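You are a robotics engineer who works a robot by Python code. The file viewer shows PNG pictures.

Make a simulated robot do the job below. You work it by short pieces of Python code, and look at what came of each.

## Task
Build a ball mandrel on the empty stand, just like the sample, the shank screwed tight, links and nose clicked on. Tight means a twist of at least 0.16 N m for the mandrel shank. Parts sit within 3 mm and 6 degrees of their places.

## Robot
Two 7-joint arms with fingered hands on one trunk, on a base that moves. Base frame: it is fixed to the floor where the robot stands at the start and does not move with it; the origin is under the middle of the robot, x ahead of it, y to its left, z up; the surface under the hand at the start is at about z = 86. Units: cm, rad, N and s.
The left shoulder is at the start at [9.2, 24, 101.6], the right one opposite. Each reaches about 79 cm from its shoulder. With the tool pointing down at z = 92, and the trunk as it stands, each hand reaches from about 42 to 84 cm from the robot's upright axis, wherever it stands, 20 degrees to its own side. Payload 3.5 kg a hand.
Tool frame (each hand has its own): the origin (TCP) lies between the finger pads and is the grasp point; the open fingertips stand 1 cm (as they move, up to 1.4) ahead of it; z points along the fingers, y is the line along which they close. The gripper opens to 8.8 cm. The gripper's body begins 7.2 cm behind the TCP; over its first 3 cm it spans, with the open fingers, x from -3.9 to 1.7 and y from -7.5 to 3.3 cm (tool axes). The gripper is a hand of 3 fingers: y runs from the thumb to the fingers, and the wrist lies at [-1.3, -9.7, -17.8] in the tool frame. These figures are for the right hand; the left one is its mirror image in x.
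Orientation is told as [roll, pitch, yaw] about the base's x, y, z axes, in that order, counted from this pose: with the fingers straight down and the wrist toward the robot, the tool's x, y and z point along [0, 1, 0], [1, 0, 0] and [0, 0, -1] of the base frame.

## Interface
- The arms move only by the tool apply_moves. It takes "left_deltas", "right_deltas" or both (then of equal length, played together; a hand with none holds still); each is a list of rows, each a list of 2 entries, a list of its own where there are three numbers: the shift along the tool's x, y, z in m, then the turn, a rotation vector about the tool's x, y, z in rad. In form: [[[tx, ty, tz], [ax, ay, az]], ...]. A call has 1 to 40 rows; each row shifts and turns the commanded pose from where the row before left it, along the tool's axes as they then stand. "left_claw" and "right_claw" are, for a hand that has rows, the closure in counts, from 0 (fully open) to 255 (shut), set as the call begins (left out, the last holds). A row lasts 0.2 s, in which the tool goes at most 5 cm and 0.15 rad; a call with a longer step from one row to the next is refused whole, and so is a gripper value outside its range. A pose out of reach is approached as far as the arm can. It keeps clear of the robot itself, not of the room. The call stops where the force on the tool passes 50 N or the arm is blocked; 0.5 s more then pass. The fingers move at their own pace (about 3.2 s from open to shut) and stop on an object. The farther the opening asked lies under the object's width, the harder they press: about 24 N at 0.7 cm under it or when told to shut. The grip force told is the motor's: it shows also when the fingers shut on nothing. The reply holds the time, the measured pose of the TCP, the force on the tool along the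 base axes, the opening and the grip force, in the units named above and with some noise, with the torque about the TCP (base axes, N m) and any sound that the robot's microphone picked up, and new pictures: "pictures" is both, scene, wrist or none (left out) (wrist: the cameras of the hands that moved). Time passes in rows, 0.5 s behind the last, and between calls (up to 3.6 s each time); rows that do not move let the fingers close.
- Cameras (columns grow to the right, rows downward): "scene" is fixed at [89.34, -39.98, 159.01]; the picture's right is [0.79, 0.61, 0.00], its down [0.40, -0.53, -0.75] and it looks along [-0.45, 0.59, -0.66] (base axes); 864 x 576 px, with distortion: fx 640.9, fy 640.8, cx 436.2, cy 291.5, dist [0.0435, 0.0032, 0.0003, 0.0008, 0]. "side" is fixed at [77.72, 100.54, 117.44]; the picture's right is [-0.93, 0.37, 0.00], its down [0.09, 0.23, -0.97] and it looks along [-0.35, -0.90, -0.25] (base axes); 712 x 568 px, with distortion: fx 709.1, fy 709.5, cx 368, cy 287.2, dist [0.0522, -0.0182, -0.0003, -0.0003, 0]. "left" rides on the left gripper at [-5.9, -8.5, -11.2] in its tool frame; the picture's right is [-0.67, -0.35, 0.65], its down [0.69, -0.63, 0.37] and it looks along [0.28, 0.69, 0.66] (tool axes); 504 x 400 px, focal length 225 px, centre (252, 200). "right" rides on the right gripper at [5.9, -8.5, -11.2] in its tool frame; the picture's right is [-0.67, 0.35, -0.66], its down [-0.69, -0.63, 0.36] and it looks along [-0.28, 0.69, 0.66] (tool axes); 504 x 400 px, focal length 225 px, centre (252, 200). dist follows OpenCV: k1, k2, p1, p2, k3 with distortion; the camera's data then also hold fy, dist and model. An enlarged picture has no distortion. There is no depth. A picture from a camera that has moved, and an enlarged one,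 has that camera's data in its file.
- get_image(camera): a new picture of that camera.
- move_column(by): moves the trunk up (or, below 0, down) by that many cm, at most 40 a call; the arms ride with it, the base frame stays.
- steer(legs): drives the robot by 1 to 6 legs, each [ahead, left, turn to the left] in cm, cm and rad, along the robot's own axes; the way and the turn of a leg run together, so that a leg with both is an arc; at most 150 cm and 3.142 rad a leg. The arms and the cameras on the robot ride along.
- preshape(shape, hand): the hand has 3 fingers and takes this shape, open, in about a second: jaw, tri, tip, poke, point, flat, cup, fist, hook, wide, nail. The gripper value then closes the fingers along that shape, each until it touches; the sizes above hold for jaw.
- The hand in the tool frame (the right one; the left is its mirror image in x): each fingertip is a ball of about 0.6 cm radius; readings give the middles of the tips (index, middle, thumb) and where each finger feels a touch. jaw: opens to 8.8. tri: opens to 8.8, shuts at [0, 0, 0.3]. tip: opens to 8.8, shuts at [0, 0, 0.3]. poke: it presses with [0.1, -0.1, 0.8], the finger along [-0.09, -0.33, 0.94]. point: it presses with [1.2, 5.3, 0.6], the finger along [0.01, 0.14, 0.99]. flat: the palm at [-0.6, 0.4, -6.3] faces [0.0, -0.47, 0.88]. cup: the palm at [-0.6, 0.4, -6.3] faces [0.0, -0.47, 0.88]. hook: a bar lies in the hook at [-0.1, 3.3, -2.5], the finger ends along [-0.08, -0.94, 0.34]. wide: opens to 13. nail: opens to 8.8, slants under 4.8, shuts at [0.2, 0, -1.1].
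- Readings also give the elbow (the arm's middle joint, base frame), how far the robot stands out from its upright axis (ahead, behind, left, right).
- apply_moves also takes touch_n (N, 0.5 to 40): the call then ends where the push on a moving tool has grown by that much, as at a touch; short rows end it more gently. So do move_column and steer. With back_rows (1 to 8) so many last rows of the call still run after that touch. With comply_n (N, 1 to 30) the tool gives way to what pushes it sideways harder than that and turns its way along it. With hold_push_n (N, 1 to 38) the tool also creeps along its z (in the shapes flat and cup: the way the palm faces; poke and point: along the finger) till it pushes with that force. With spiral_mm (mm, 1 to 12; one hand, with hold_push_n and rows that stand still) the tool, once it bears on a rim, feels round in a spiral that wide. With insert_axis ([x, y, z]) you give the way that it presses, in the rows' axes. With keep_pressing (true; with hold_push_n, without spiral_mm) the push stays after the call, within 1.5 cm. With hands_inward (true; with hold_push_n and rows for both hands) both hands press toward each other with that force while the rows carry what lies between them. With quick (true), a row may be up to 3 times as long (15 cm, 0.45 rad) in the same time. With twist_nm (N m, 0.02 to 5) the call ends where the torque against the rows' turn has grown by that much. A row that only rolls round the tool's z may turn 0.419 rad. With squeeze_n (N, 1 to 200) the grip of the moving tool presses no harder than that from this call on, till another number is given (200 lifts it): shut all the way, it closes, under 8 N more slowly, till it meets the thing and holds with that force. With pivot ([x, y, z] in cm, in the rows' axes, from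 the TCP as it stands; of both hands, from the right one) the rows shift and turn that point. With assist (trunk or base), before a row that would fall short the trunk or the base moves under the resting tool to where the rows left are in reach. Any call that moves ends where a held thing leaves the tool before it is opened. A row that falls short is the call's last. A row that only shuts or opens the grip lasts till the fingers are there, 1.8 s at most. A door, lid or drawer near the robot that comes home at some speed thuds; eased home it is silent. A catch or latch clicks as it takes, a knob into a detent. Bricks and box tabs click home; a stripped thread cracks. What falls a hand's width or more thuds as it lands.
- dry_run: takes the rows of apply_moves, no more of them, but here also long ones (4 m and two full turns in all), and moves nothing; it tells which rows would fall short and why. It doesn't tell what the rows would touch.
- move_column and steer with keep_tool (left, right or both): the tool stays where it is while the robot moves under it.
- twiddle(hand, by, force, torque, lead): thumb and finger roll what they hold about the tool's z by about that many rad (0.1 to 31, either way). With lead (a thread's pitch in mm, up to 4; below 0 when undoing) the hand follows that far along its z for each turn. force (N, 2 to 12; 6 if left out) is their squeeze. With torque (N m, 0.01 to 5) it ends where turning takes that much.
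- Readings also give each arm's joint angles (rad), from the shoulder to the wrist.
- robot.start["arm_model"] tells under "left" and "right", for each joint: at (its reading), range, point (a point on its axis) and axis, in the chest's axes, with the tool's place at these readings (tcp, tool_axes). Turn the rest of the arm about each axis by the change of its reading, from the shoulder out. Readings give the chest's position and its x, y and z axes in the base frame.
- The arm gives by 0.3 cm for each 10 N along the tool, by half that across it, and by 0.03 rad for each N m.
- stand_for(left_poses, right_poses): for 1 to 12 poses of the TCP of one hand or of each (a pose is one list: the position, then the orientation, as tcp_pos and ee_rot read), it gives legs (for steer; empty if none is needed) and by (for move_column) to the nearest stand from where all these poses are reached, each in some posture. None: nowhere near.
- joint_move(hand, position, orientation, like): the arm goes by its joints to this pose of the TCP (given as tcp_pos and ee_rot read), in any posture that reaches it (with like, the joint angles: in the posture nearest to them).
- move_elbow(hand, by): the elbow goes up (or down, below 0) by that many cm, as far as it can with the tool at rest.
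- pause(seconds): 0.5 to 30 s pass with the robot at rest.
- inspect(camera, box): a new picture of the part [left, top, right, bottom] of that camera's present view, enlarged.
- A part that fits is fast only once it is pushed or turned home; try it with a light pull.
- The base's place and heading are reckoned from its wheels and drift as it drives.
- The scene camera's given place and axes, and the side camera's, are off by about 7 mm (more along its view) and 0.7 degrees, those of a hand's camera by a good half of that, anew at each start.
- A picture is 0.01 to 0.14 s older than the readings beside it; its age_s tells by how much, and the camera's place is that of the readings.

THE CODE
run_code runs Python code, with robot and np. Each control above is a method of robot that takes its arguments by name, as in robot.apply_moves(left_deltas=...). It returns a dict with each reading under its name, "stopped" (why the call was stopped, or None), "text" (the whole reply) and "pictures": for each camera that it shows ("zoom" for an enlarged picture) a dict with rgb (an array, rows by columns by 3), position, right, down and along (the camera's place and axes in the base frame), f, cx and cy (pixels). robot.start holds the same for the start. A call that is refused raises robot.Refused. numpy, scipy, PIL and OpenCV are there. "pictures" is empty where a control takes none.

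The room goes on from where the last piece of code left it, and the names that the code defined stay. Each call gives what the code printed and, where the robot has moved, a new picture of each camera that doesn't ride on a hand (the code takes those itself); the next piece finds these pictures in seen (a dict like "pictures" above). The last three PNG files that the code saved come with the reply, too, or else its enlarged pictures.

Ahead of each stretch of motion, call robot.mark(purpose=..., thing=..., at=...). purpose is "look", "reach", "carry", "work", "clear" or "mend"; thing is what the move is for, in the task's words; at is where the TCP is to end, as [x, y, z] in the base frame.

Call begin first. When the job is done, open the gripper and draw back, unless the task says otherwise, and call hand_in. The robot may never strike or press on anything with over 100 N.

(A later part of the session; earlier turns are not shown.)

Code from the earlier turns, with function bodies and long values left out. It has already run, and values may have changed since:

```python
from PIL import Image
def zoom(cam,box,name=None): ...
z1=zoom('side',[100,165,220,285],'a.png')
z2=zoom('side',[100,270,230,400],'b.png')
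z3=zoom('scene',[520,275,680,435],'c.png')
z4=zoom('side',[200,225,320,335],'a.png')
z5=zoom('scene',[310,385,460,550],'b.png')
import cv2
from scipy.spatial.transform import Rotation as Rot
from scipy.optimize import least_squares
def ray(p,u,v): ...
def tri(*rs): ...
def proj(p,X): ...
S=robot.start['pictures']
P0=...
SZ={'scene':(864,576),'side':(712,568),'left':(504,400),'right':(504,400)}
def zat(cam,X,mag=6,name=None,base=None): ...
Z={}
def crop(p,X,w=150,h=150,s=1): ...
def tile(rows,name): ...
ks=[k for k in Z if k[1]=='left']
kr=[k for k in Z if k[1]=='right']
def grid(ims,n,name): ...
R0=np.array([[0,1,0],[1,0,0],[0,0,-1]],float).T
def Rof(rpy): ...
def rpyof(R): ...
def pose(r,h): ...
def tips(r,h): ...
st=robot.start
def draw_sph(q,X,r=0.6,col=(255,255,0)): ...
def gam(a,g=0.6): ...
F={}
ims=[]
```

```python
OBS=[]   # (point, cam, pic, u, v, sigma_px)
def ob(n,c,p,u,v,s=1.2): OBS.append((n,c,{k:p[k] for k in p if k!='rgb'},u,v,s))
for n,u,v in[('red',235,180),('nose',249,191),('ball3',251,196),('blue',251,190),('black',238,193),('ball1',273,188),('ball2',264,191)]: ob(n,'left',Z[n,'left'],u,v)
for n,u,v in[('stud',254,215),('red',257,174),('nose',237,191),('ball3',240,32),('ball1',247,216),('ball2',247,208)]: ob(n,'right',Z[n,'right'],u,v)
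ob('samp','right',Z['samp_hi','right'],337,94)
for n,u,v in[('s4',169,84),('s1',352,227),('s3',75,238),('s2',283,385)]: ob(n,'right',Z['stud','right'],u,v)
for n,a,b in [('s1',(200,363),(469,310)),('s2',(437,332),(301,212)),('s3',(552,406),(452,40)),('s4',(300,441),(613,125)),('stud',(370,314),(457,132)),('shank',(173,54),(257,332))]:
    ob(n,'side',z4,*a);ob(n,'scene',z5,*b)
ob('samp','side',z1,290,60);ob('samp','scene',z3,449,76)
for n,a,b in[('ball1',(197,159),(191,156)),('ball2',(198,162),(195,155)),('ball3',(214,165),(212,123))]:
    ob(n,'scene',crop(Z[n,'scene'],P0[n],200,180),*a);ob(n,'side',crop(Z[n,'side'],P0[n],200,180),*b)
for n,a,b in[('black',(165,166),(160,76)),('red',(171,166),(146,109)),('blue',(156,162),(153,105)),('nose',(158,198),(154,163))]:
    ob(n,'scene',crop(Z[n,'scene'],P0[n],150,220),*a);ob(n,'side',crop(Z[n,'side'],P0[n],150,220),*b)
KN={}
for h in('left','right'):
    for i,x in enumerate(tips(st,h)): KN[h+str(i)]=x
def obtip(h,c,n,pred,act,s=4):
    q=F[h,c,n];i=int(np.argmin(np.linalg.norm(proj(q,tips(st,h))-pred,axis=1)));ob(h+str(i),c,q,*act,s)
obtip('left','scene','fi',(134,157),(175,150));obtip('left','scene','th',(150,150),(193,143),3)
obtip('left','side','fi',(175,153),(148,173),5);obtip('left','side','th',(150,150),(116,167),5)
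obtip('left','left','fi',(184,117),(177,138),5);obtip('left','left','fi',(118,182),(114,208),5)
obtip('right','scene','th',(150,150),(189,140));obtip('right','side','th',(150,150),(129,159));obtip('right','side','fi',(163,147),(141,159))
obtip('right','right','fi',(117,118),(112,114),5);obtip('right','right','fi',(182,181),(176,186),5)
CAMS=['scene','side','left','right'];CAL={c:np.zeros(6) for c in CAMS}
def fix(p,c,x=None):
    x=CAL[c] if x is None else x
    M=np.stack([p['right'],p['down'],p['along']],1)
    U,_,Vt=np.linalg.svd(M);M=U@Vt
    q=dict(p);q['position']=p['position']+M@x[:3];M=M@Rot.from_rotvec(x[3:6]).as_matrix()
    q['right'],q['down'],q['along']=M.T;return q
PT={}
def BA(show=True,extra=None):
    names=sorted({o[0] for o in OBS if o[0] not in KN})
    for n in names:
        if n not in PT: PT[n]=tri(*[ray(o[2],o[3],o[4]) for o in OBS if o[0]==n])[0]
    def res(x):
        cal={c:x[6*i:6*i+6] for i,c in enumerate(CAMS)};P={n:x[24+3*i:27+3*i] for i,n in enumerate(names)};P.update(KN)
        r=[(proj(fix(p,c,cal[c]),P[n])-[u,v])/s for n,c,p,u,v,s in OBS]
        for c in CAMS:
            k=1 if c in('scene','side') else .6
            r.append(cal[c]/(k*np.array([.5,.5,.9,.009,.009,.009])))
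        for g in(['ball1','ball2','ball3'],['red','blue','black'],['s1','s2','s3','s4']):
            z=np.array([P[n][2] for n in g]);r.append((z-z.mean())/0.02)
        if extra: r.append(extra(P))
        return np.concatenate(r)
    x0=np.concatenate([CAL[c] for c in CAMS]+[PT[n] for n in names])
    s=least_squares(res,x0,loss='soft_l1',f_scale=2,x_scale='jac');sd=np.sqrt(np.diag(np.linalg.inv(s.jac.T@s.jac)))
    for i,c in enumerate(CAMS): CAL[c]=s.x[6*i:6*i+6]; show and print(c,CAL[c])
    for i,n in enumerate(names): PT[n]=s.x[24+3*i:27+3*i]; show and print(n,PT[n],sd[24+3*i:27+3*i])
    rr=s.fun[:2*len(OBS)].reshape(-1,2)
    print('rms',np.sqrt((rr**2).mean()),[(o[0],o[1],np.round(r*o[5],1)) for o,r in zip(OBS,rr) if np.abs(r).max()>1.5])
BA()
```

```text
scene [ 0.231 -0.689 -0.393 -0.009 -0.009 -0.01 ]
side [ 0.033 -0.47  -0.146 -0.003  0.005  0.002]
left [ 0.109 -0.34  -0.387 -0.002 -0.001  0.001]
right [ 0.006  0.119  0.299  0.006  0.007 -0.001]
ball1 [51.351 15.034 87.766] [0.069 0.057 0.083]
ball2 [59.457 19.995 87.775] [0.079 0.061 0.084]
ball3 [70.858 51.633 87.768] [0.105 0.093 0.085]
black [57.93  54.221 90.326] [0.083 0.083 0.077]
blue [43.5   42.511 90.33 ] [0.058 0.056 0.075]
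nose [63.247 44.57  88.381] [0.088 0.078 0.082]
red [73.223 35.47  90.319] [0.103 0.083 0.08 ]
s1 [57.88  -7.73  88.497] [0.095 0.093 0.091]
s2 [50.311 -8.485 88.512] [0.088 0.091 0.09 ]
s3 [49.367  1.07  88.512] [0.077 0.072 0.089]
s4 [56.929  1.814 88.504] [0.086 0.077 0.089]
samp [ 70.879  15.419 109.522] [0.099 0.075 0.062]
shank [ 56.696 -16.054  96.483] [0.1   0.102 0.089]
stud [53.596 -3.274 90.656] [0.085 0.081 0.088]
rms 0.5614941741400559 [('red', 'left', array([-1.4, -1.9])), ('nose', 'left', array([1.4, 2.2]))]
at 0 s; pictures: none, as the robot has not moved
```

```python
def sil(q,c,ax,u,v):
    o,d=ray(fix(q,c),u,v);t=((ax[:2]-o[:2])@d[:2])/(d[:2]@d[:2]);x=o+t*d
    return round(float(np.linalg.norm(x[:2]-ax[:2])),3),round(float(x[2]),2)
def front(q,c,ax,r,u,v):
    o,d=ray(fix(q,c),u,v);t=((ax[:2]-o[:2])@d[:2])/(d[:2]@d[:2]);x=o+t*d
    e=np.linalg.norm(x[:2]-ax[:2]);t-=np.sqrt(max(r*r-e*e,0))/np.linalg.norm(d[:2]);return round(float((o+t*d)[2]),2)
q=crop(Z['black','side'],P0['black'],150,220);a=PT['black']
print('black',[sil(q,'side',a,*x) for x in[(111,115),(210,115),(122,175),(198,175),(77,240),(243,240),(47,340),(272,340)]])
print([front(q,'side',a,*x) for x in[(.6,160,122),(.6,160,159),(.45,160,197),(1,160,230),(1,160,310),(1,160,346),(1.4,160,373),(1.4,160,431)]])
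q=crop(Z['red','side'],P0['red'],150,220);a=PT['red']
print('red',[sil(q,'side',a,*x) for x in[(111,145),(185,145),(84,250),(229,240),(65,340),(262,325)]])
q=crop(Z['blue','side'],P0['blue'],150,220);a=PT['blue']
print('blue',[sil(q,'side',a,*x) for x in[(125,140),(179,140),(83,230),(215,230),(57,310),(234,310)]])
q=crop(Z['nose','side'],P0['nose'],150,220);a=PT['nose']
print('nose',[sil(q,'side',a,*x) for x in[(54,210),(258,200),(57,300),(261,290)]],[front(q,'side',a,*x) for x in[(1.45,160,249),(1.45,160,262),(1.45,160,358)]])
for n,pts in[('ball1',[(95,195),(290,195)]),('ball2',[(90,200),(303,195)]),('ball3',[(42,200),(387,160)])]:
    q=crop(Z[n,'side'],P0[n],200,180);print(n,[sil(q,'side',PT[n],*x) for x in pts])
print([front(q,'side',PT['ball3'],1.85,*x) for x in[(215,210),(220,339)]])
for n,pts in[('ball1',[(151,163),(242,163),(120,160),(274,160)]),('ball2',[(152,165),(244,167),(120,160),(277,165)]),('ball3',[(171,165),(254,170),(143,158),(284,172)])]:
    q=crop(Z[n,'scene'],P0[n],200,180);print(n,[sil(q,'scene',PT[n],*x) for x in pts])
a=PT['shank'];print('shank',[sil(z4,'side',a,*x) for x in[(149,72),(198,72),(108,120),(244,115),(120,330),(253,320)]],[front(z4,'side',a,*x) for x in[(.7,174,68),(.7,174,87),(.55,175,103),(1.9,177,125),(1.9,187,336)]])
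a=PT['stud'];print('stud',[sil(z4,'side',a,*x) for x in[(350,320),(389,320),(317,360),(426,355)]],[front(z4,'side',a,*x) for x in[(.5,371,360),(1.4,372,371),(1.4,373,408)]])
a=PT['samp'];print('samp',[sil(z2,'side',a,*x) for x in[(226,40),(391,30),(249,300),(410,290),(274,365),(395,360)]],[front(z2,'side',a,*x) for x in[(1.9,310,44),(1.9,330,291),(1.9,333,351),(1.4,335,391)]])
print([front(z1,'side',a,*x) for x in[(1.9,330,546),(1.4,326,522),(1.85,322,486),(1.85,318,416),(1.4,316,406),(1.85,312,369),(1.85,308,296),(1.4,306,288),(1.85,303,249),(1.85,298,173),(1.45,296,167),(1.45,292,92)]])
print('shank bottom',front(z5,'scene',PT['shank'],1.9,292,556))
```

```text
black [(0.649, 89.76), (0.651, 89.77), (0.503, 88.88), (0.499, 88.89), (1.097, 87.92), (1.101, 87.95), (1.498, 86.44), (1.5, 86.48)]
[89.99, 89.46, 88.82, 88.66, 87.5, 86.97, 86.83, 85.97]
red [(0.58, 89.8), (0.523, 89.64), (1.115, 88.09), (1.073, 87.94), (1.515, 86.62), (1.476, 86.41)]
blue [(0.439, 89.68), (0.46, 89.74), (1.089, 88.01), (1.119, 88.16), (1.483, 86.51), (1.492, 86.72)]
nose [(1.472, 87.73), (1.51, 87.69), (1.481, 86.27), (1.519, 86.22)] [87.75, 87.54, 86.01]
ball1 [(2.133, 86.94), (2.155, 86.82)]
ball2 [(2.136, 86.95), (2.146, 86.8)]
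ball3 [(2.128, 87.05), (2.153, 86.96)]
[87.7, 85.9]
ball1 [(1.156, 87.56), (1.152, 87.71), (1.945, 87.66), (1.956, 87.92)]
ball2 [(1.13, 87.46), (1.148, 87.89), (1.942, 87.51), (1.947, 88.18)]
ball3 [(1.092, 87.32), (1.069, 87.97), (1.875, 87.3), (1.84, 88.22)]
shank [(0.786, 95.93), (0.75, 95.87), (2.15, 94.43), (2.134, 94.41), (2.153, 87.48), (2.107, 87.59)] [96.16, 95.54, 94.99, 94.55, 87.65]
stud [(0.606, 90.51), (0.533, 90.46), (1.618, 89.33), (1.58, 89.35)] [89.39, 89.3, 88.17]
samp [(2.091, 97.78), (2.168, 97.74), (2.076, 90.47), (2.174, 90.33), (1.57, 88.53), (1.637, 88.33)] [97.95, 91.1, 89.4, 88.08]
[97.97, 98.46, 99.46, 101.19, 101.35, 102.34, 104.11, 104.23, 105.24, 107.05, 107.14, 108.91]
shank bottom 85.51
at 0 s; pictures: none, as the robot has not moved
```

```python
TZ=85.95
CUR={h:pose(st,h) for h in('left','right')}
CMD={h:(CUR[h][0].copy(),Rof([0,0,0])) for h in CUR}
def Ry(y): return Rof([0,0,y])
def rows_between(poses,start):
    p,R=start;rows=[]
    for q,Q in poses:
        rows.append([(R.T@(np.array(q,float)-p)/100).tolist(),Rot.from_matrix(R.T@Q).as_rotvec().tolist()]);p,R=np.array(q,float),Q
    return rows
def dry(h,poses,start=None):
    try:
        r=robot.dry_run(**{h+'_deltas':rows_between(poses,start or CMD[h])});return r['text']
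    except robot.Refused as e: return 'REF '+str(e)
AX=PT['stud'][:2].copy()
r=robot.dry_run(right_deltas=rows_between([([56.7,-16,102],Ry(0)),([56.7,-16,93],Ry(0))],CMD['right']));print(r)
for y in(-1.5,-1,-.5,0,.5,1,1.5,2,2.5):
    print(y,dry('right',[([56.7,-16,102],Ry(0)),([56.7,-16,93],Ry(0)),([*AX,97],Ry(0)),([*AX,97],Ry(y))]))
```

```text
{'stopped': None, 'text': 'every row is in reach\nright fingertips at the last pose, as now bent (base frame): [[61.5, -15.5, 92.9], [61.6, -16.9, 92.8], [51.6, -16.0, 93.0]]', 'every row is in reach': '', 'right fingertips at the last pose, as now bent (base frame)': [[61.5, -15.5, 92.9], [61.6, -16.9, 92.8], [51.6, -16.0, 93.0]], 'pictures': {}}
-1.5 every row is in reach
right fingertips at the last pose, as now bent (base frame): [[54.4, -8.2, 96.9], [53.0, -8.4, 96.8], [53.2, 1.7, 97.0]]
-1 every row is in reach
right fingertips at the last pose, as now bent (base frame): [[56.6, -7.2, 96.9], [55.5, -8.0, 96.8], [50.8, 0.9, 97.0]]
-0.5 every row is in reach
right fingertips at the last pose, as now bent (base frame): [[58.1, -5.2, 96.9], [57.5, -6.5, 96.8], [49.2, -0.9, 97.0]]
0 every row is in reach
right fingertips at the last pose, as now bent (base frame): [[58.4, -2.8, 96.9], [58.5, -4.2, 96.8], [48.5, -3.3, 97.0]]
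0.5 every row is in reach
right fingertips at the last pose, as now bent (base frame): [[57.6, -0.5, 96.9], [58.4, -1.7, 96.8], [49.2, -5.7, 97.0]]
1 right hand would fall short: row 4 (row 4: joint 7 at its end (1 is at the shoulder); short by 0.2 cm and 0.105 rad; another posture of the arm reaches the last pose; with assist the robot looks for a place from which the rows are in reach)
right fingertips at the last pose, as now bent (base frame): [[55.8, 1.1, 96.9], [57.0, 0.4, 96.8], [50.8, -7.5, 97.0]]
1.5 right hand would fall short: row 4 (row 4: joint 7 at its end (1 is at the shoulder); short by 0.0 cm and 0.611 rad; another posture of the arm reaches the last pose; with assist the robot looks for a place from which the rows are in reach)
right fingertips at the last pose, as now bent (base frame): [[53.4, 1.6, 96.9], [54.8, 1.6, 96.8], [53.2, -8.3, 97.0]]
2 right hand would fall short: row 4 (row 4: joint 7 at its end (1 is at the shoulder); short by 0.2 cm and 1.1 rad; another posture of the arm reaches the last pose; with assist the robot looks for a place from which the rows are in reach)
right fingertips at the last pose, as now bent (base frame): [[51.0, 0.9, 96.9], [52.3, 1.6, 96.8], [55.6, -7.9, 97.0]]
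2.5 right hand would fall short: row 4 (row 4: joint 7 at its end (1 is at the shoulder); short by 0.0 cm and 1.588 rad; another posture of the arm reaches the last pose; with assist the robot looks for a place from which the rows are in reach)
right fingertips at the last pose, as now bent (base frame): [[49.3, -0.8, 96.9], [50.1, 0.4, 96.8], [57.5, -6.3, 97.0]]
at 0 s; pictures: scene, side
```

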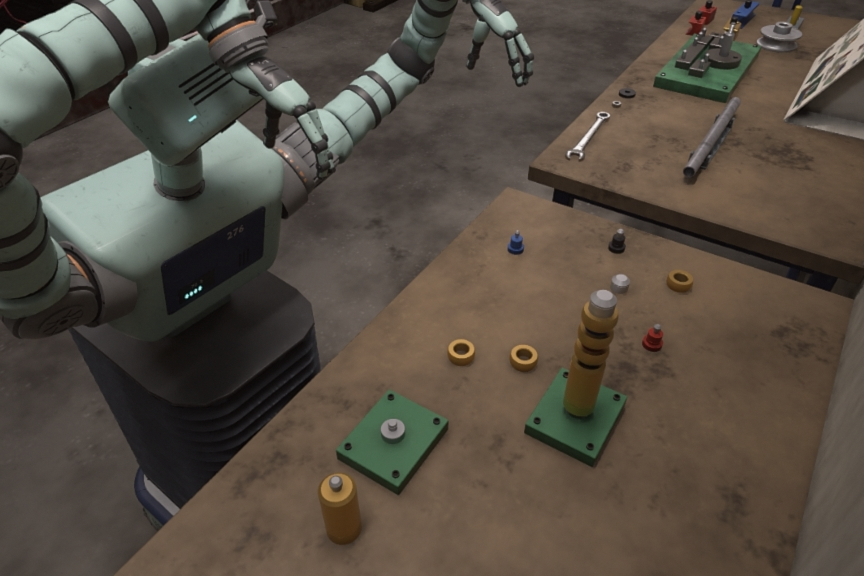

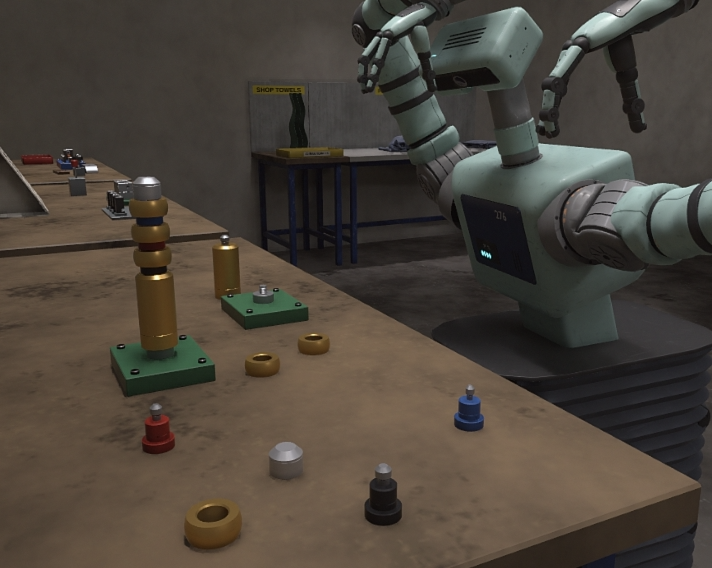

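```python
def d1(h,poses,start=None): return dry(h,poses,start).split('\n')[0][:260]
for y in(-1.8,-2.1,-2.4,-2.7,-3.0):
    print(y,d1('right',[([56.7,-16,102],Ry(0)),([56.7,-16,93],Ry(0)),([*AX,97],Ry(0)),([*AX,97],Ry(y))]))
for n in('black','red','blue','ball3','nose'):
    for y0,y1 in((0,0),(0,-.5),(0,-.9),(0.4,-.5)):
        x=PT[n][:2]
        print(n,y0,y1,d1('left',[([*x,97],Ry(y0)),([*x,87.3],Ry(y0)),([*x,97],Ry(y0)),([52,20,108],Ry((y0+y1)/2)),([*AX,112],Ry(y1)),([*AX,100],Ry(y1))]))
for n in('ball1','ball2'):
    for y0,y1 in((0,0),(0.5,.5)):
        x=PT[n][:2]
        print(n,y0,y1,d1('right',[([*x,97],Ry(y0)),([*x,87.2],Ry(y0)),([*x,97],Ry(y0)),([*AX,112],Ry(y1)),([*AX,100],Ry(y1))]))
```

```text
-1.8 every row is in reach
-2.1 every row is in reach
-2.4 every row is in reach
-2.7 every row is in reach
-3.0 every row is in reach
black 0 0 left hand would fall short: row 5, 6 (row 5: joint 2 at its end (1 is at the shoulder); short by 17.9 cm and 0.0 rad; another posture of the arm reaches the last pose; with assist the robot looks for a place from which the rows are in reach)
black 0 -0.5 left hand would fall short: row 5, 6 (row 5: joint 2 at its end (1 is at the shoulder); short by 15.9 cm and 0.175 rad; another posture of the arm reaches the last pose; with assist the robot looks for a place from which the rows are in reach)
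black 0 -0.9 left hand would fall short: row 5, 6 (row 5: joint 2 at its end (1 is at the shoulder); short by 14.8 cm and 0.279 rad; another posture of the arm reaches the last pose; with assist the robot looks for a place from which the rows are in reach)
black 0.4 -0.5 left hand would fall short: row 5, 6 (row 5: joint 2 at its end (1 is at the shoulder); short by 16.7 cm and 0.314 rad; another posture of the arm reaches the last pose; with assist the robot looks for a place from which the rows are in reach)
red 0 0 left hand would fall short: row 1, 2, 3, 4, 5, 6 (row 1: joint 2 at its end (1 is at the shoulder); short by 4.4 cm and 0.0 rad; another posture of the arm reaches the last pose; with assist the robot looks for a place from which the rows are in reach)
red 0 -0.5 left hand would fall short: row 1, 2, 3, 4, 5, 6 (row 1: joint 2 at its end (1 is at the shoulder); short by 4.4 cm and 0.0 rad; another posture of the arm reaches the last pose; with assist the robot looks for a place from which the rows are in reach)
red 0 -0.9 left hand would fall short: row 1, 2, 3, 4, 5, 6 (row 1: joint 2 at its end (1 is at the shoulder); short by 4.4 cm and 0.0 rad; another posture of the arm reaches the last pose; with assist the robot looks for a place from which the rows are in reach)
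red 0.4 -0.5 left hand would fall short: row 1, 2, 3, 4, 5, 6 (row 1: joint 2 at its end (1 is at the shoulder); short by 5.3 cm and 0.052 rad; another posture of the arm reaches the last pose; with assist the robot looks for a place from which the rows are in reach)
blue 0 0 left hand would fall short: row 5, 6 (row 5: joint 2 at its end (1 is at the shoulder); short by 17.9 cm and 0.0 rad; another posture of the arm reaches the last pose; with assist the robot looks for a place from which the rows are in reach)
blue 0 -0.5 left hand would fall short: row 5, 6 (row 5: joint 2 at its end (1 is at the shoulder); short by 15.6 cm and 0.175 rad; another posture of the arm reaches the last pose; with assist the robot looks for a place from which the rows are in reach)
blue 0 -0.9 left hand would fall short: row 5, 6 (row 5: joint 2 at its end (1 is at the shoulder); short by 14.6 cm and 0.279 rad; another posture of the arm reaches the last pose; with assist the robot looks for a place from which the rows are in reach)
blue 0.4 -0.5 left hand would fall short: row 5, 6 (row 5: joint 2 at its end (1 is at the shoulder); short by 16.5 cm and 0.314 rad; another posture of the arm reaches the last pose; with assist the robot looks for a place from which the rows are in reach)
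ball3 0 0 left hand would fall short: row 1, 2, 3, 5, 6 (row 1: joint 1, 2 at its end (1 is at the shoulder); short by 3.6 cm and 0.0 rad; another posture of the arm reaches the last pose; with assist the robot looks for a place from which the rows are in reach)
ball3 0 -0.5 left hand would fall short: row 1, 2, 3, 5, 6 (row 1: joint 1, 2 at its end (1 is at the shoulder); short by 3.6 cm and 0.0 rad; another posture of the arm reaches the last pose; with assist the robot looks for a place from which the rows are in reach)
ball3 0 -0.9 left hand would fall short: row 1, 2, 3, 5, 6 (row 1: joint 1, 2 at its end (1 is at the shoulder); short by 3.6 cm and 0.0 rad; another posture of the arm reaches the last pose; with assist the robot looks for a place from which the rows are in reach)
ball3 0.4 -0.5 left hand would fall short: row 1, 2, 3, 5, 6 (row 1: joint 1, 2 at its end (1 is at the shoulder); short by 2.5 cm and 0.017 rad; another posture of the arm reaches the last pose; with assist the robot looks for a place from which the rows are in reach)
nose 0 0 left hand would fall short: row 5, 6 (row 5: joint 2 at its end (1 is at the shoulder); short by 18.0 cm and 0.0 rad; another posture of the arm reaches the last pose; with assist the robot looks for a place from which the rows are in reach)
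nose 0 -0.5 left hand would fall short: row 5, 6 (row 5: joint 2 at its end (1 is at the shoulder); short by 15.6 cm and 0.175 rad; another posture of the arm reaches the last pose; with assist the robot looks for a place from which the rows are in reach)
nose 0 -0.9 left hand would fall short: row 5, 6 (row 5: joint 2 at its end (1 is at the shoulder); short by 14.8 cm and 0.279 rad; another posture of the arm reaches the last pose; with assist the robot looks for a place from which the rows are in reach)
nose 0.4 -0.5 left hand would fall short: row 5, 6 (row 5: joint 2 at its end (1 is at the shoulder); short by 16.7 cm and 0.314 rad; another posture of the arm reaches the last pose; with assist the robot looks for a place from which the rows are in reach)
ball1 0 0 every row is in reach
ball1 0.5 0.5 every row is in reach
ball2 0 0 right hand would fall short: row 1, 2, 3 (row 1: the arm would meet the robot's body; short by 5.3 cm and 0.0 rad; another posture of the arm reaches the last pose; with assist the robot looks for a place from which the rows are in reach)
ball2 0.5 0.5 every row is in reach
at 0 s; pictures: scene, side
```

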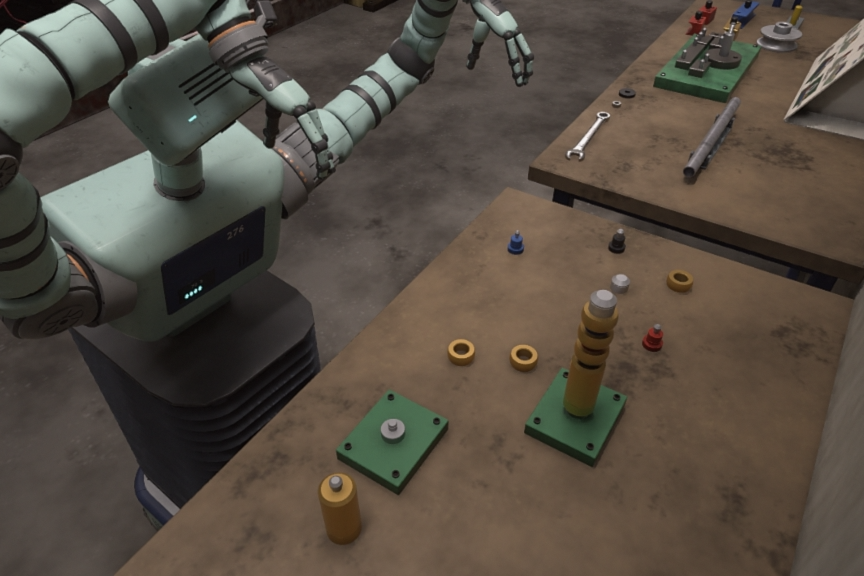

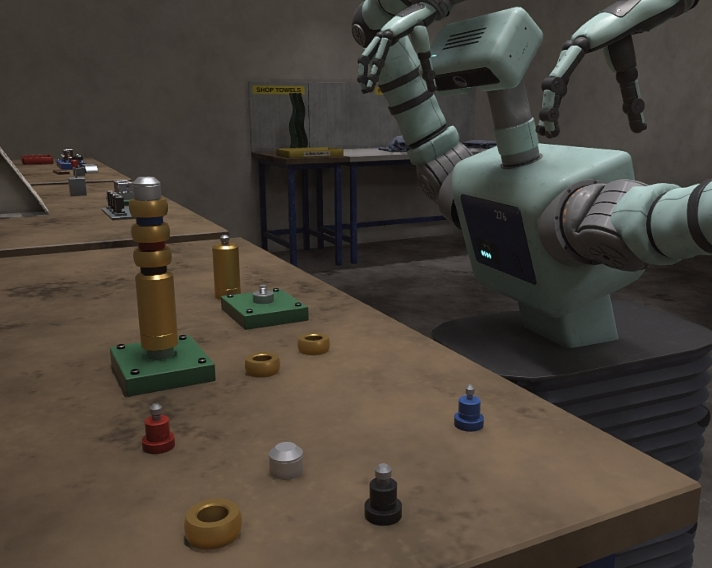

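```python
AM=robot.start['arm_model']
CH=(np.array(st['chest position']),np.array(st['chest axes']).T)
def rotm(a,t):
    K=np.array([[0,-a[2],a[1]],[a[2],0,-a[0]],[-a[1],a[0],0]]);return np.eye(3)+np.sin(t)*K+(1-np.cos(t))*K@K
MD={h:dict(at=np.array(m['at']),rg=np.array(m['range']),pt=np.array(m['point']),ax=np.array(m['axis'])/np.linalg.norm(m['axis'],axis=1)[:,None],tcp=np.array(m['tcp']),T=np.array(m['tool_axes']).T) for h,m in AM.items()}
def fk(h,q,ch=None):
    m=MD[h];t,R=ch or CH;P=[];A=[]
    for i in range(7):
        p=R@m['pt'][i]+t;P.append(p);A.append(R@m['ax'][i])
        R=R@rotm(m['ax'][i],q[i]-m['at'][i]);t=p-R@m['pt'][i]
    return R@m['tcp']+t,R@m['T'],np.array(P),np.array(A)
def ik(h,p,R,q,it=60,center=0.0):
    m=MD[h];q=np.array(q,float);mid=m['rg'].mean(1);half=(m['rg'][:,1]-m['rg'][:,0])/2
    for k in range(it):
        x,Q,P,A=fk(h,q);e=np.r_[(np.array(p)-x)/30,Rot.from_matrix(R@Q.T).as_rotvec()]
        if np.abs(e).max()<1e-4 and (center==0 or k>it-12):break
        J=np.vstack([np.cross(A,x-P).T/30,A.T]);Ji=J.T@np.linalg.inv(J@J.T+1e-3*np.eye(6));dq=Ji@e
        if center and k<it-12: dq+=(np.eye(7)-np.linalg.pinv(J)@J)@(-center*((q-mid)/half)**5)
        dq*=min(1,.3/(np.abs(dq).max()+1e-9));q=np.clip(q+dq,m['rg'][:,0],m['rg'][:,1])
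    return q,np.abs(e).max()
for h in('left','right'):
    x,Q,P,A=fk(h,st[h+'_joint angles']);print(x,rpyof(Q));print(P)
rng=np.random.default_rng(0)
def sols(h,p,R,n=60):
    out=[];m=MD[h]
    for i in range(n):
        q,e=ik(h,p,R,rng.uniform(m['rg'][:,0],m['rg'][:,1]),120,.3)
        if e<2e-3 and not any(np.abs(q-o).max()<.3 for o in out):out.append(q)
    return out
def marg(h,q): return np.minimum(q-MD[h]['rg'][:,0],MD[h]['rg'][:,1]-q).min()
for nm,p,y in[('stand',[*AX,105],-.7),('stand',[*AX,105],-1.3),('black',[57.9,54.2,88],0),('red',[73.2,35.5,88],0),('ball3',[70.9,51.6,87],0.2),('blue',[43.5,42.5,88],-.3)]:
    print(nm,y)
    for q in sols('left',p,Ry(y)): print('  ',q,'m%.2f'%marg('left',q),'elbow',fk('left',q)[2][3])
```

```text
[ 33.751  46.115 115.891] [ 0.002  0.    -0.001]
[[ 10.035  17.278 100.901]
 [  9.134  23.929 101.489]
 [  8.884  32.811 103.126]
 [  9.747  53.11  109.434]
 [ 14.425  53.135 117.804]
 [ 24.063  47.366 133.676]
 [ 27.37   47.377 129.287]]
[ 33.725   3.483 120.103] [ 0.003 -0.001  0.001]
[[ 10.035 -17.332 100.897]
 [ 11.56  -22.906 104.364]
 [ 15.717 -24.6   112.204]
 [ 25.3   -25.757 131.171]
 [ 25.778 -16.995 135.061]
 [ 24.017   2.156 137.878]
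 [ 27.335   2.165 133.489]]
stand -0.7
   [ 2.383  0.878 -1.47   1.657 -1.749  1.286 -2.826] m0.18 elbow [ 36.712  30.617 119.827]
   [ 2.067  0.775 -1.005  1.65   1.995 -1.699  1.206] m0.86 elbow [ 40.544  29.91  112.321]
   [ 1.697  0.216 -0.226  1.629  2.61   2.862  2.226] m0.00 elbow [42.149 18.389 98.415]
stand -1.3
   [ 2.091  0.807 -1.098  1.475 -1.656  1.484  2.622] m0.38 elbow [ 40.173  30.561 112.923]
   [ 1.899  0.665 -0.746  1.466  2.215 -1.799  0.525] m0.65 elbow [ 42.042  28.394 107.354]
   [ 2.9    0.632 -2.455  1.464 -2.704 -0.931 -0.704] m0.07 elbow [ 29.173  22.382 128.964]
black 0
   [ 0.642  1.464 -0.012  1.388 -2.133  1.411  2.738] m0.26 elbow [20.511 52.62  98.653]
   [1.876 0.436 1.778 1.43  1.585 1.919 1.077] m0.79 elbow [ 42.551  27.39  103.467]
   [ 1.843  0.43   1.741  1.43  -0.257 -1.96  -0.782] m0.82 elbow [ 42.549  27.495 102.55 ]
   [ 0.936  1.743 -0.662  1.408  2.04  -1.037  0.273] m0.82 elbow [ 19.636  52.53  106.333]
   [ 1.385  1.799 -1.216  1.428 -1.521  0.926  2.864] m0.14 elbow [ 19.83   52.016 108.735]
   [-0.739  2.135  0.682  1.277  2.436 -0.751 -0.007] m0.41 elbow [ 20.901  49.515 112.43 ]
   [ 0.655  1.351  0.12   1.389  1.742 -1.56   0.432] m1.12 elbow [21.472 51.939 95.88 ]
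   [ 0.744  1.662 -0.361  1.396  1.964 -1.152  0.324] m0.90 elbow [ 19.662  52.832 103.911]
   [-0.441  2.408  0.     1.298 -0.232  0.577  2.3  ] m0.16 elbow [ 24.103  44.923 117.338]
   [ 1.12   1.777 -0.901  1.418 -1.585  0.979  2.863] m0.14 elbow [ 19.699  52.295 107.561]
red 0
   [1.846 0.11  1.557 1.123 1.787 1.593 1.841] m0.51 elbow [ 42.32   18.114 100.398]
   [ 1.916  1.201 -1.689  1.124 -1.717  0.948 -3.002] m0.00 elbow [ 35.438  42.061 108.967]
   [ 1.494  1.102 -0.845  1.114  1.588 -1.352  0.717] m1.08 elbow [ 35.819  42.664 100.886]
   [ 1.741  0.123  1.359  1.122 -0.208 -1.703 -0.227] m0.52 elbow [42.197 19.229 97.825]
   [ 1.407  1.027 -0.618  1.109 -2.505  1.472  3.002] m0.00 elbow [36.19  41.89  98.456]
   [ 1.345  0.48   0.394  1.104  0.796 -1.927  0.436] m0.88 elbow [39.615 30.937 90.933]
   [ 1.563  0.201  1.001  1.117  0.168 -1.86   0.025] m0.60 elbow [41.602 22.504 93.871]
   [ 1.363  0.964 -0.467  1.106  1.414 -1.555  0.702] m1.07 elbow [36.538 41.042 96.848]
ball3 0.2
   [ 1.549  0.533  1.126  0.841  0.076 -1.672 -0.075] m0.81 elbow [40.87  32.333 96.503]
   [ 1.37   0.687  0.627  0.832  0.607 -1.73   0.199] m0.80 elbow [38.461 36.829 94.198]
   [ 1.287  1.037 -0.202  0.826  1.305 -1.504  0.449] m0.79 elbow [34.492 43.585 96.972]
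   [ 1.544  1.28  -1.115  0.842 -1.936  1.137  2.976] m0.03 elbow [ 32.909  45.716 103.559]
   [ 1.423  1.224 -0.802  0.836 -2.175  1.257  2.917] m0.08 elbow [ 33.126  45.546 101.325]
   [ 1.394  1.202 -0.711  0.834  1.615 -1.294  0.475] m0.80 elbow [ 33.259  45.39  100.662]
   [ 1.299  0.825  0.297  0.827  0.918 -1.677  0.335] m0.79 elbow [36.686 39.955 94.453]
blue -0.3
   [ 0.034  1.225  0.7    2.123 -2.239  1.726  2.673] m0.33 elbow [10.173 52.952 92.071]
   [2.282 0.288 2.014 2.175 1.162 2.043 0.206] m0.34 elbow [ 40.629  19.658 113.843]
   [ 2.263  0.279  2.     2.175 -0.582 -2.075 -1.542] m0.34 elbow [ 40.822  19.551 113.271]
   [ 0.497  2.499 -0.757  2.149 -0.169  0.332  2.066] m0.07 elbow [ 12.22   43.851 123.578]
   [ 1.596  2.248 -1.483  2.184  2.067 -0.751  0.14 ] m0.32 elbow [  7.175  51.16  112.947]
   [-0.188  1.376  0.759  2.112  1.944 -1.456  0.499] m0.40 elbow [ 8.189 53.982 97.288]
at 0 s; pictures: none, as the robot has not moved
```

```python
q=np.array(st['right_joint angles'])
for p,y in[([45,-6,112],0.3),([56.7,-16,102],.5),([56.7,-16,93],.5),([*AX,97],.8)]+[([*AX,97],y) for y in np.arange(.4,-3.1,-.4)]:
    q,e=ik('right',p,Ry(y),q,40,.03);print(round(y,1),q,'%.4f'%e,fk('right',q)[2][3])
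for y in(.4,.6,.8): print(d1('right',[([56.7,-16,102],Ry(y)),([56.7,-16,93],Ry(y)),([*AX,99],Ry(.8)),([*AX,96],Ry(.8))]))
a=zoom('side',[510,0,712,160]);b=zoom('scene',[190,0,380,190])
Image.fromarray(gam(a['rgb'])).save('a.png');Image.fromarray(gam(b['rgb'])).save('b.png')
def onz(q,c,u,v,z):
    if 'dist' in q:
        K=np.array([[q['f'],0,q['cx']],[0,q['fy'],q['cy']],[0,0,1]]);u,v=cv2.undistortPoints(np.array([[[u,v]]],float),K,q['dist'],P=K)[0,0]
    o,d=ray(fix(q,c),u,v);return o+d*(z-o[2])/d[2]
print([onz(S['scene'],'scene',u,v,TZ) for u,v in[(507,187),(117,574),(853,298),(795,570)]])
```

```text
0.3 [ 2.532  1.151 -1.32   1.957 -1.909  1.772 -2.56 ] 0.0000 [ 30.874 -37.44  122.754]
0.5 [ 2.159  1.356 -1.397  1.852 -1.828  1.334 -2.975] 0.0000 [ 31.143 -43.902 114.965]
0.5 [ 2.024  1.364 -1.494  1.979 -1.95   1.11  -2.777] 0.0000 [ 31.668 -44.776 112.261]
0.8 [ 2.163  1.082 -1.457  1.894 -1.813  1.128 -2.878] 0.0000 [ 36.468 -37.532 114.836]
0.4 [ 2.287  1.027 -1.565  1.952 -2.05   1.291 -2.374] 0.0000 [ 36.279 -35.42  117.399]
0.0 [ 2.389  0.919 -1.65   1.927 -2.161  1.536 -2.028] 0.0000 [ 36.481 -31.893 119.569]
-0.4 [ 2.467  0.785 -1.726  1.825 -2.161  1.774 -1.787] 0.0000 [ 36.59  -27.66  121.117]
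-0.8 [ 2.517  0.65  -1.802  1.662 -2.091  1.982 -1.612] 0.0000 [ 36.533 -23.448 121.798]
-1.2 [ 2.542  0.525 -1.889  1.459 -1.99   2.168 -1.485] 0.0000 [ 36.448 -19.691 121.61 ]
-1.6 [ 2.544  0.415 -1.995  1.236 -1.879  2.352 -1.392] 0.0000 [ 36.485 -16.598 120.69 ]
-2.0 [ 2.525  0.326 -2.119  1.018 -1.774  2.549 -1.319] 0.0000 [ 36.78  -14.39  119.217]
-2.4 [ 2.485  0.279 -2.235  0.84  -1.686  2.751 -1.224] 0.0000 [ 37.44  -13.523 117.561]
-2.8 [ 2.418  0.323 -2.192  0.762 -1.589  2.81  -0.896] 0.0000 [ 38.673 -15.12  116.221]
every row is in reach
right hand would fall short: row 1 (row 1: joint 7 at its end (1 is at the shoulder); short by 1.8 cm and 0.035 rad; another posture of the arm reaches the last pose; with assist the robot looks for a place from which the rows are in reach)
right hand would fall short: row 1, 2, 3 (row 1: joint 7 at its end (1 is at the shoulder); short by 6.3 cm and 0.175 rad; another posture of the arm reaches the last pose; with assist the robot looks for a place from which the rows are in reach)
[array([30.605, 59.166, 85.95 ]), array([ 40.166, -35.791,  85.95 ]), array([94.643, 66.212, 85.95 ]), array([100.597,  12.547,  85.95 ])]
at 0 s; pictures: scene, side, a.png, b.png
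```

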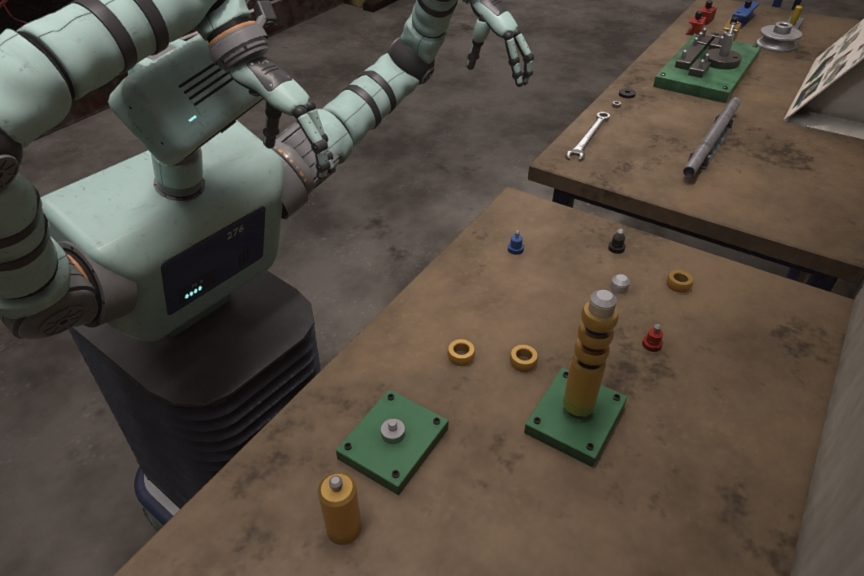

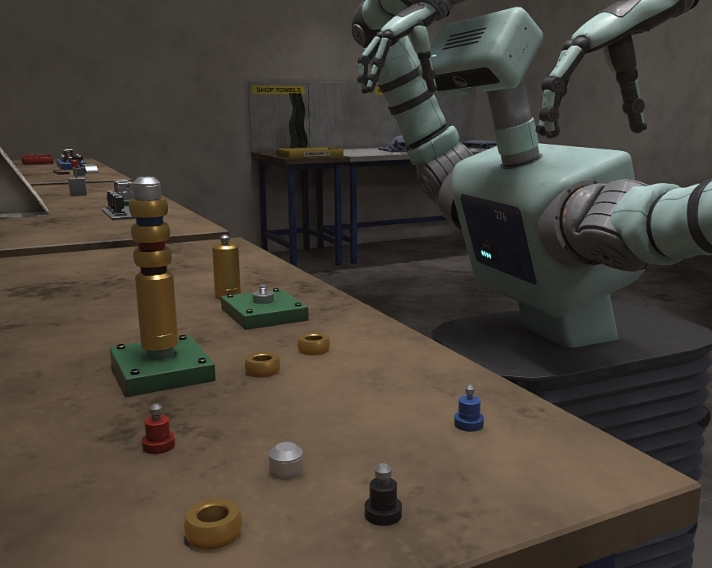

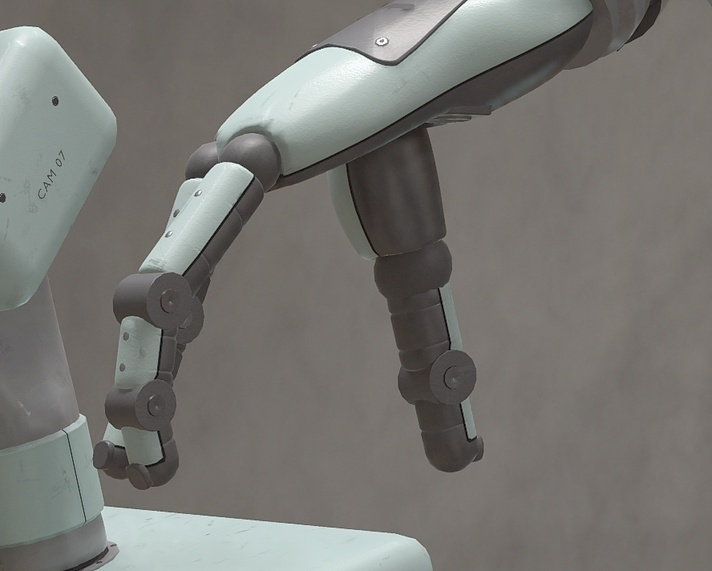

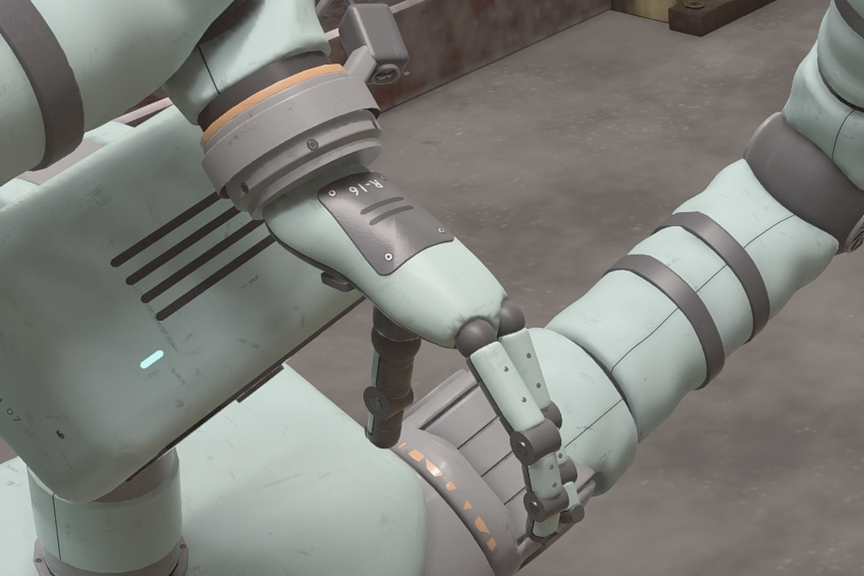

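```python
from scipy.interpolate import BSpline
LAST=[st]
def yawof(R): return rpyof(R)[2]
def plan(h,pts,R1=None,v=4.2,w=.14,start=None,n=None,acc=1.1,rot_span=(0,1)):
    """smooth B-spline through control points; trapezoid speed; orientation slerped"""
    p0,Ra=start or CMD[h];R1=Ra if R1 is None else R1
    C=np.array([p0]+[np.array(p,float) for p in pts]);k=min(2,len(C)-1)
    t=np.r_[[0]*k,np.linspace(0,1,len(C)-k+1),[1]*k];X=BSpline(t,C,k)(np.linspace(0,1,600))
    s=np.r_[0,np.cumsum(np.linalg.norm(np.diff(X,axis=0),axis=1))];L=s[-1]
    rv=Rot.from_matrix(Ra.T@R1).as_rotvec();A=np.linalg.norm(rv)/(rot_span[1]-rot_span[0])
    def prof(n):
        i=np.arange(n);wv=np.minimum(np.minimum(i+.6,n-i-.4),v/acc);return wv/wv.sum()
    if n is None:
        n=1
        while prof(n).max()*L>v or prof(n)[0]*L>acc*.75 or prof(n).max()*A>w: n+=1
    f=np.cumsum(prof(n));out=[]
    for a in f:
        p=np.array([np.interp(a*L,s,X[:,j]) for j in range(3)]) if L>1e-6 else C[-1]
        b=np.clip((a-rot_span[0])/(rot_span[1]-rot_span[0]),0,1)
        out.append((p,Ra@Rot.from_rotvec(rv*b).as_matrix()))
    return out
SKIP=('joint angles','elbow','trunk','stands out','chest axes','shape')
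def show(r,hs):
    for l in r['text'].split('\n'):
        if any(l.startswith(o+'_') for o in('left','right') if o not in hs): continue
        if any(k in l.split(':')[0] for k in SKIP): continue
        print('  ',l)
def run(P,claw=None,sync=False,quiet=False,**kw):
    a={h+'_deltas':rows_between(ps,CMD[h]) for h,ps in P.items()}
    for h,c in(claw or {}).items(): a[h+'_claw']=int(round(c))
    r=robot.apply_moves(**a,**kw);LAST.append(r)
    for h,ps in P.items(): CMD[h]=pose(r,h) if(sync or r['stopped']) else (np.array(ps[-1][0],float),ps[-1][1])
    if not quiet: print('stopped:',r['stopped']);show(r,P)
    return r
def cnt(w): return np.clip(255*(1-w/8.8),0,255)
def still(h,n): return [CMD[h]]*n
def tcp_for(h,xy,z,R,off=None):
    off=np.array([-.1 if h=='right' else .1,0,0]) if off is None else off
    p=np.r_[xy[:2],z]-R@off;return p
YS=.3
g=tcp_for('right',PT['shank'],93.3,Ry(YS))
ps=plan('right',[[g[0]-3,g[1]+2.5,108],[g[0],g[1],99.5]],Ry(YS));print(len(ps),d1('right',ps))
robot.mark(purpose='reach',thing='mandrel shank',at=g.tolist())
r=run({'right':ps},{'right':cnt(7)})
print(r['right_joint angles'],CMD['right'][0])
b=robot.get_image(camera='right')['pictures']['right']
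Q={}
Q['a']=zat('right',PT['shank']-[0,0,3],3,base=b);Q['b']=zat('right',PT['stud']-[0,0,2],3,base=b)
grid([b,Q['a'],Q['b']],3,'a.png')
for k,ns in(('a',['shank']),('b',['stud','s1','s2','s3','s4'])): print([(n,proj(fix(Q[k],'right'),PT[n])) for n in ns])
```

```text
13 every row is in reach
stopped: None
   clock: 3.7
   right_tcp_pos: [56.55, -15.98, 99.65]
   right_ee_rot: [0.0, 0.0, 0.299]
   right_contact_force: [0.1, -0.8, -0.3]
   right_ft_torque: [0.02, -0.01, -0.03]
   right_grip_width: 6.98
   right_finger_force: 0.0
   right_fingertips: [[0.5, 4.11, 0.31], [-0.99, 4.15, 0.32], [0.04, -4.19, 0.26]]
   right joints allow a turn about the tool's z of: [5.76, -0.175]
   robot x, y, heading: [0.0, 0.42, 0.0]
   chest position: [6.66, 0.17, 102.11]
[2.063, 1.342, -1.306, 1.95, -2.063, 1.456, -2.71] [ 56.666 -15.959  99.5  ]
[('shank', array([305.15 , 179.861]))]
[('stud', array([183.387, 161.997])), ('s1', array([406.259, 277.269])), ('s2', array([144.337, 417.154])), ('s3', array([-155.326,   91.641])), ('s4', array([203.811,  30.519]))]
at 4 s; pictures: scene, side, a.png
```

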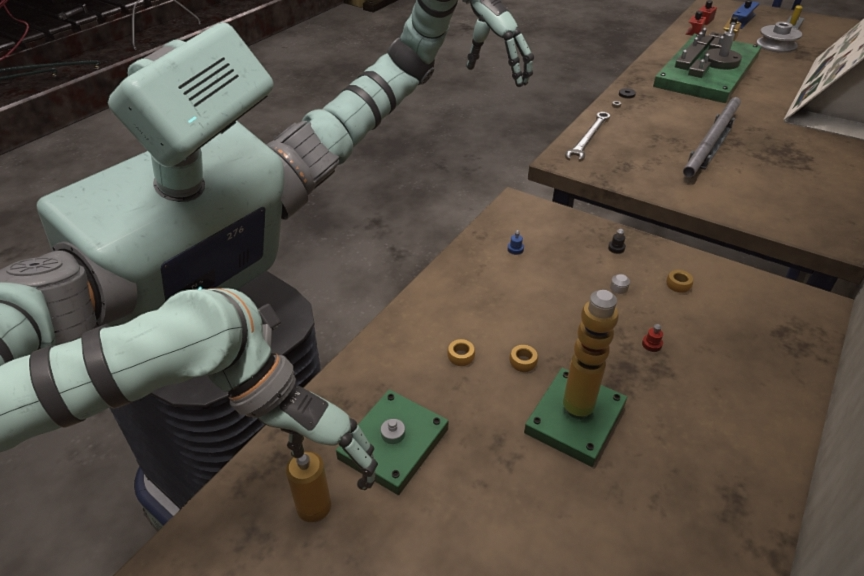

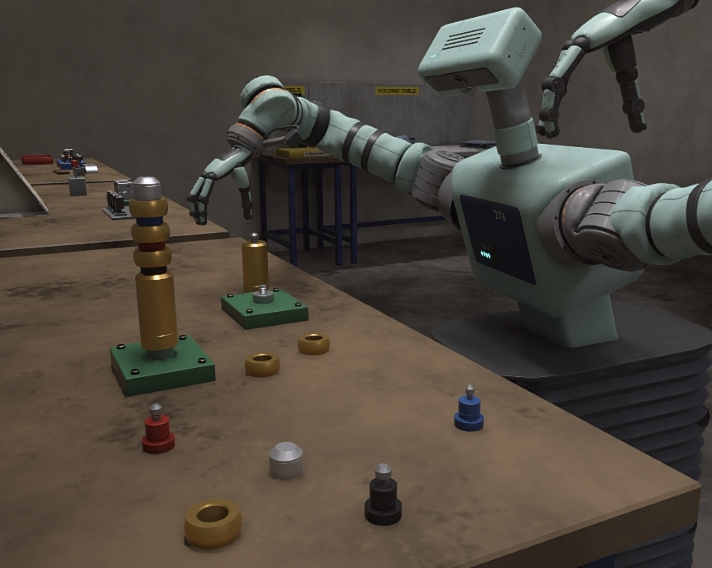

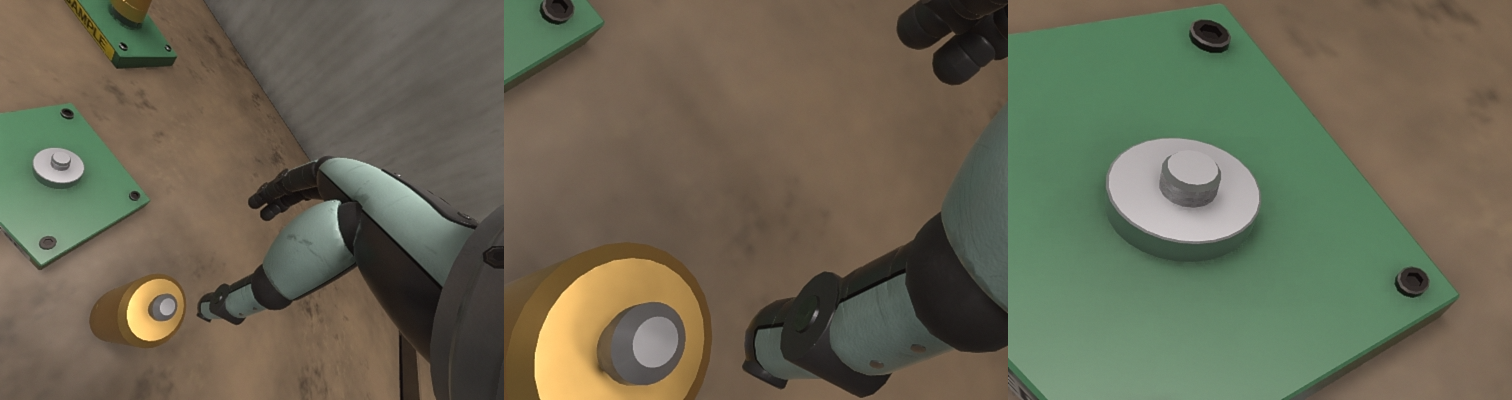

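```python
X0=tri(ray(fix(S['scene'],'scene'),302,458),ray(fix(S['side'],'side'),254,234),ray(fix(Q['a'],'right'),152,342));print(X0)
X0=X0[0]
Q['s']=zat('scene',X0-[0,0,4]);Q['d']=zat('side',X0-[0,0,4]);Q['r']=zat('right',X0-[0,0,3],3)
grid([Q['s'],Q['d'],Q['r']],2,'a.png')
for k,c in(('s','scene'),('d','side'),('r','right')): print(proj(fix(Q[k],c),X0))
d=[np.abs(cv2.GaussianBlur(seen[c]['rgb'],(3,3),0).astype(int)-cv2.GaussianBlur(S[c]['rgb'],(3,3),0)).clip(0,63).astype(np.uint8)*4 for c in('scene','side')]
grid(d,2,'b.png')
print(LAST[-1]['text'])
```

```text
(array([ 51.734, -16.457,  96.347]), [0.04, 0.03, 0.02])
[422.842 152.08 ]
[327.835 151.977]
[295.164 198.861]
clock: 3.7
left_tcp_pos: [34.01, 46.34, 115.68]
left_ee_rot: [-0.002, 0.001, 0.0]
left_contact_force: [0.6, 0.3, 0.3]
left_ft_torque: [-0.02, -0.01, -0.03]
left_grip_width: 8.76
left_finger_force: 0.0
left_shape: jaw
left_fingertips: [[-0.49, 4.86, 0.26], [0.9, 5.0, 0.31], [0.07, -5.06, 0.12]]
left_joint angles: [-0.55, 1.71, 1.906, 1.726, 2.801, -2.512, 1.312]
left_elbow: [9.82, 53.18, 109.76]
right_tcp_pos: [56.55, -15.98, 99.65]
right_ee_rot: [0.0, 0.0, 0.299]
right_contact_force: [0.1, -0.8, -0.3]
right_ft_torque: [0.02, -0.01, -0.03]
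right_grip_width: 6.98
right_finger_force: 0.0
right_shape: jaw
right_fingertips: [[0.5, 4.11, 0.31], [-0.99, 4.15, 0.32], [0.04, -4.19, 0.26]]
right_joint angles: [2.063, 1.342, -1.306, 1.95, -2.063, 1.456, -2.71]
right_elbow: [31.97, -44.05, 113.7]
right joints allow a turn about the tool's z of: [5.76, -0.175]
trunk travel left (down, up): [-11.0, 34.5]
robot x, y, heading: [0.0, 0.42, 0.0]
stands out: [63.0, 24.0, 59.5, 50.6]
chest position: [6.66, 0.17, 102.11]
chest axes: [[0.9506, -0.0002, -0.3103], [0.0, 1.0, -0.0008], [0.3103, 0.0008, 0.9506]]
at 4 s; pictures: a.png, b.png
```

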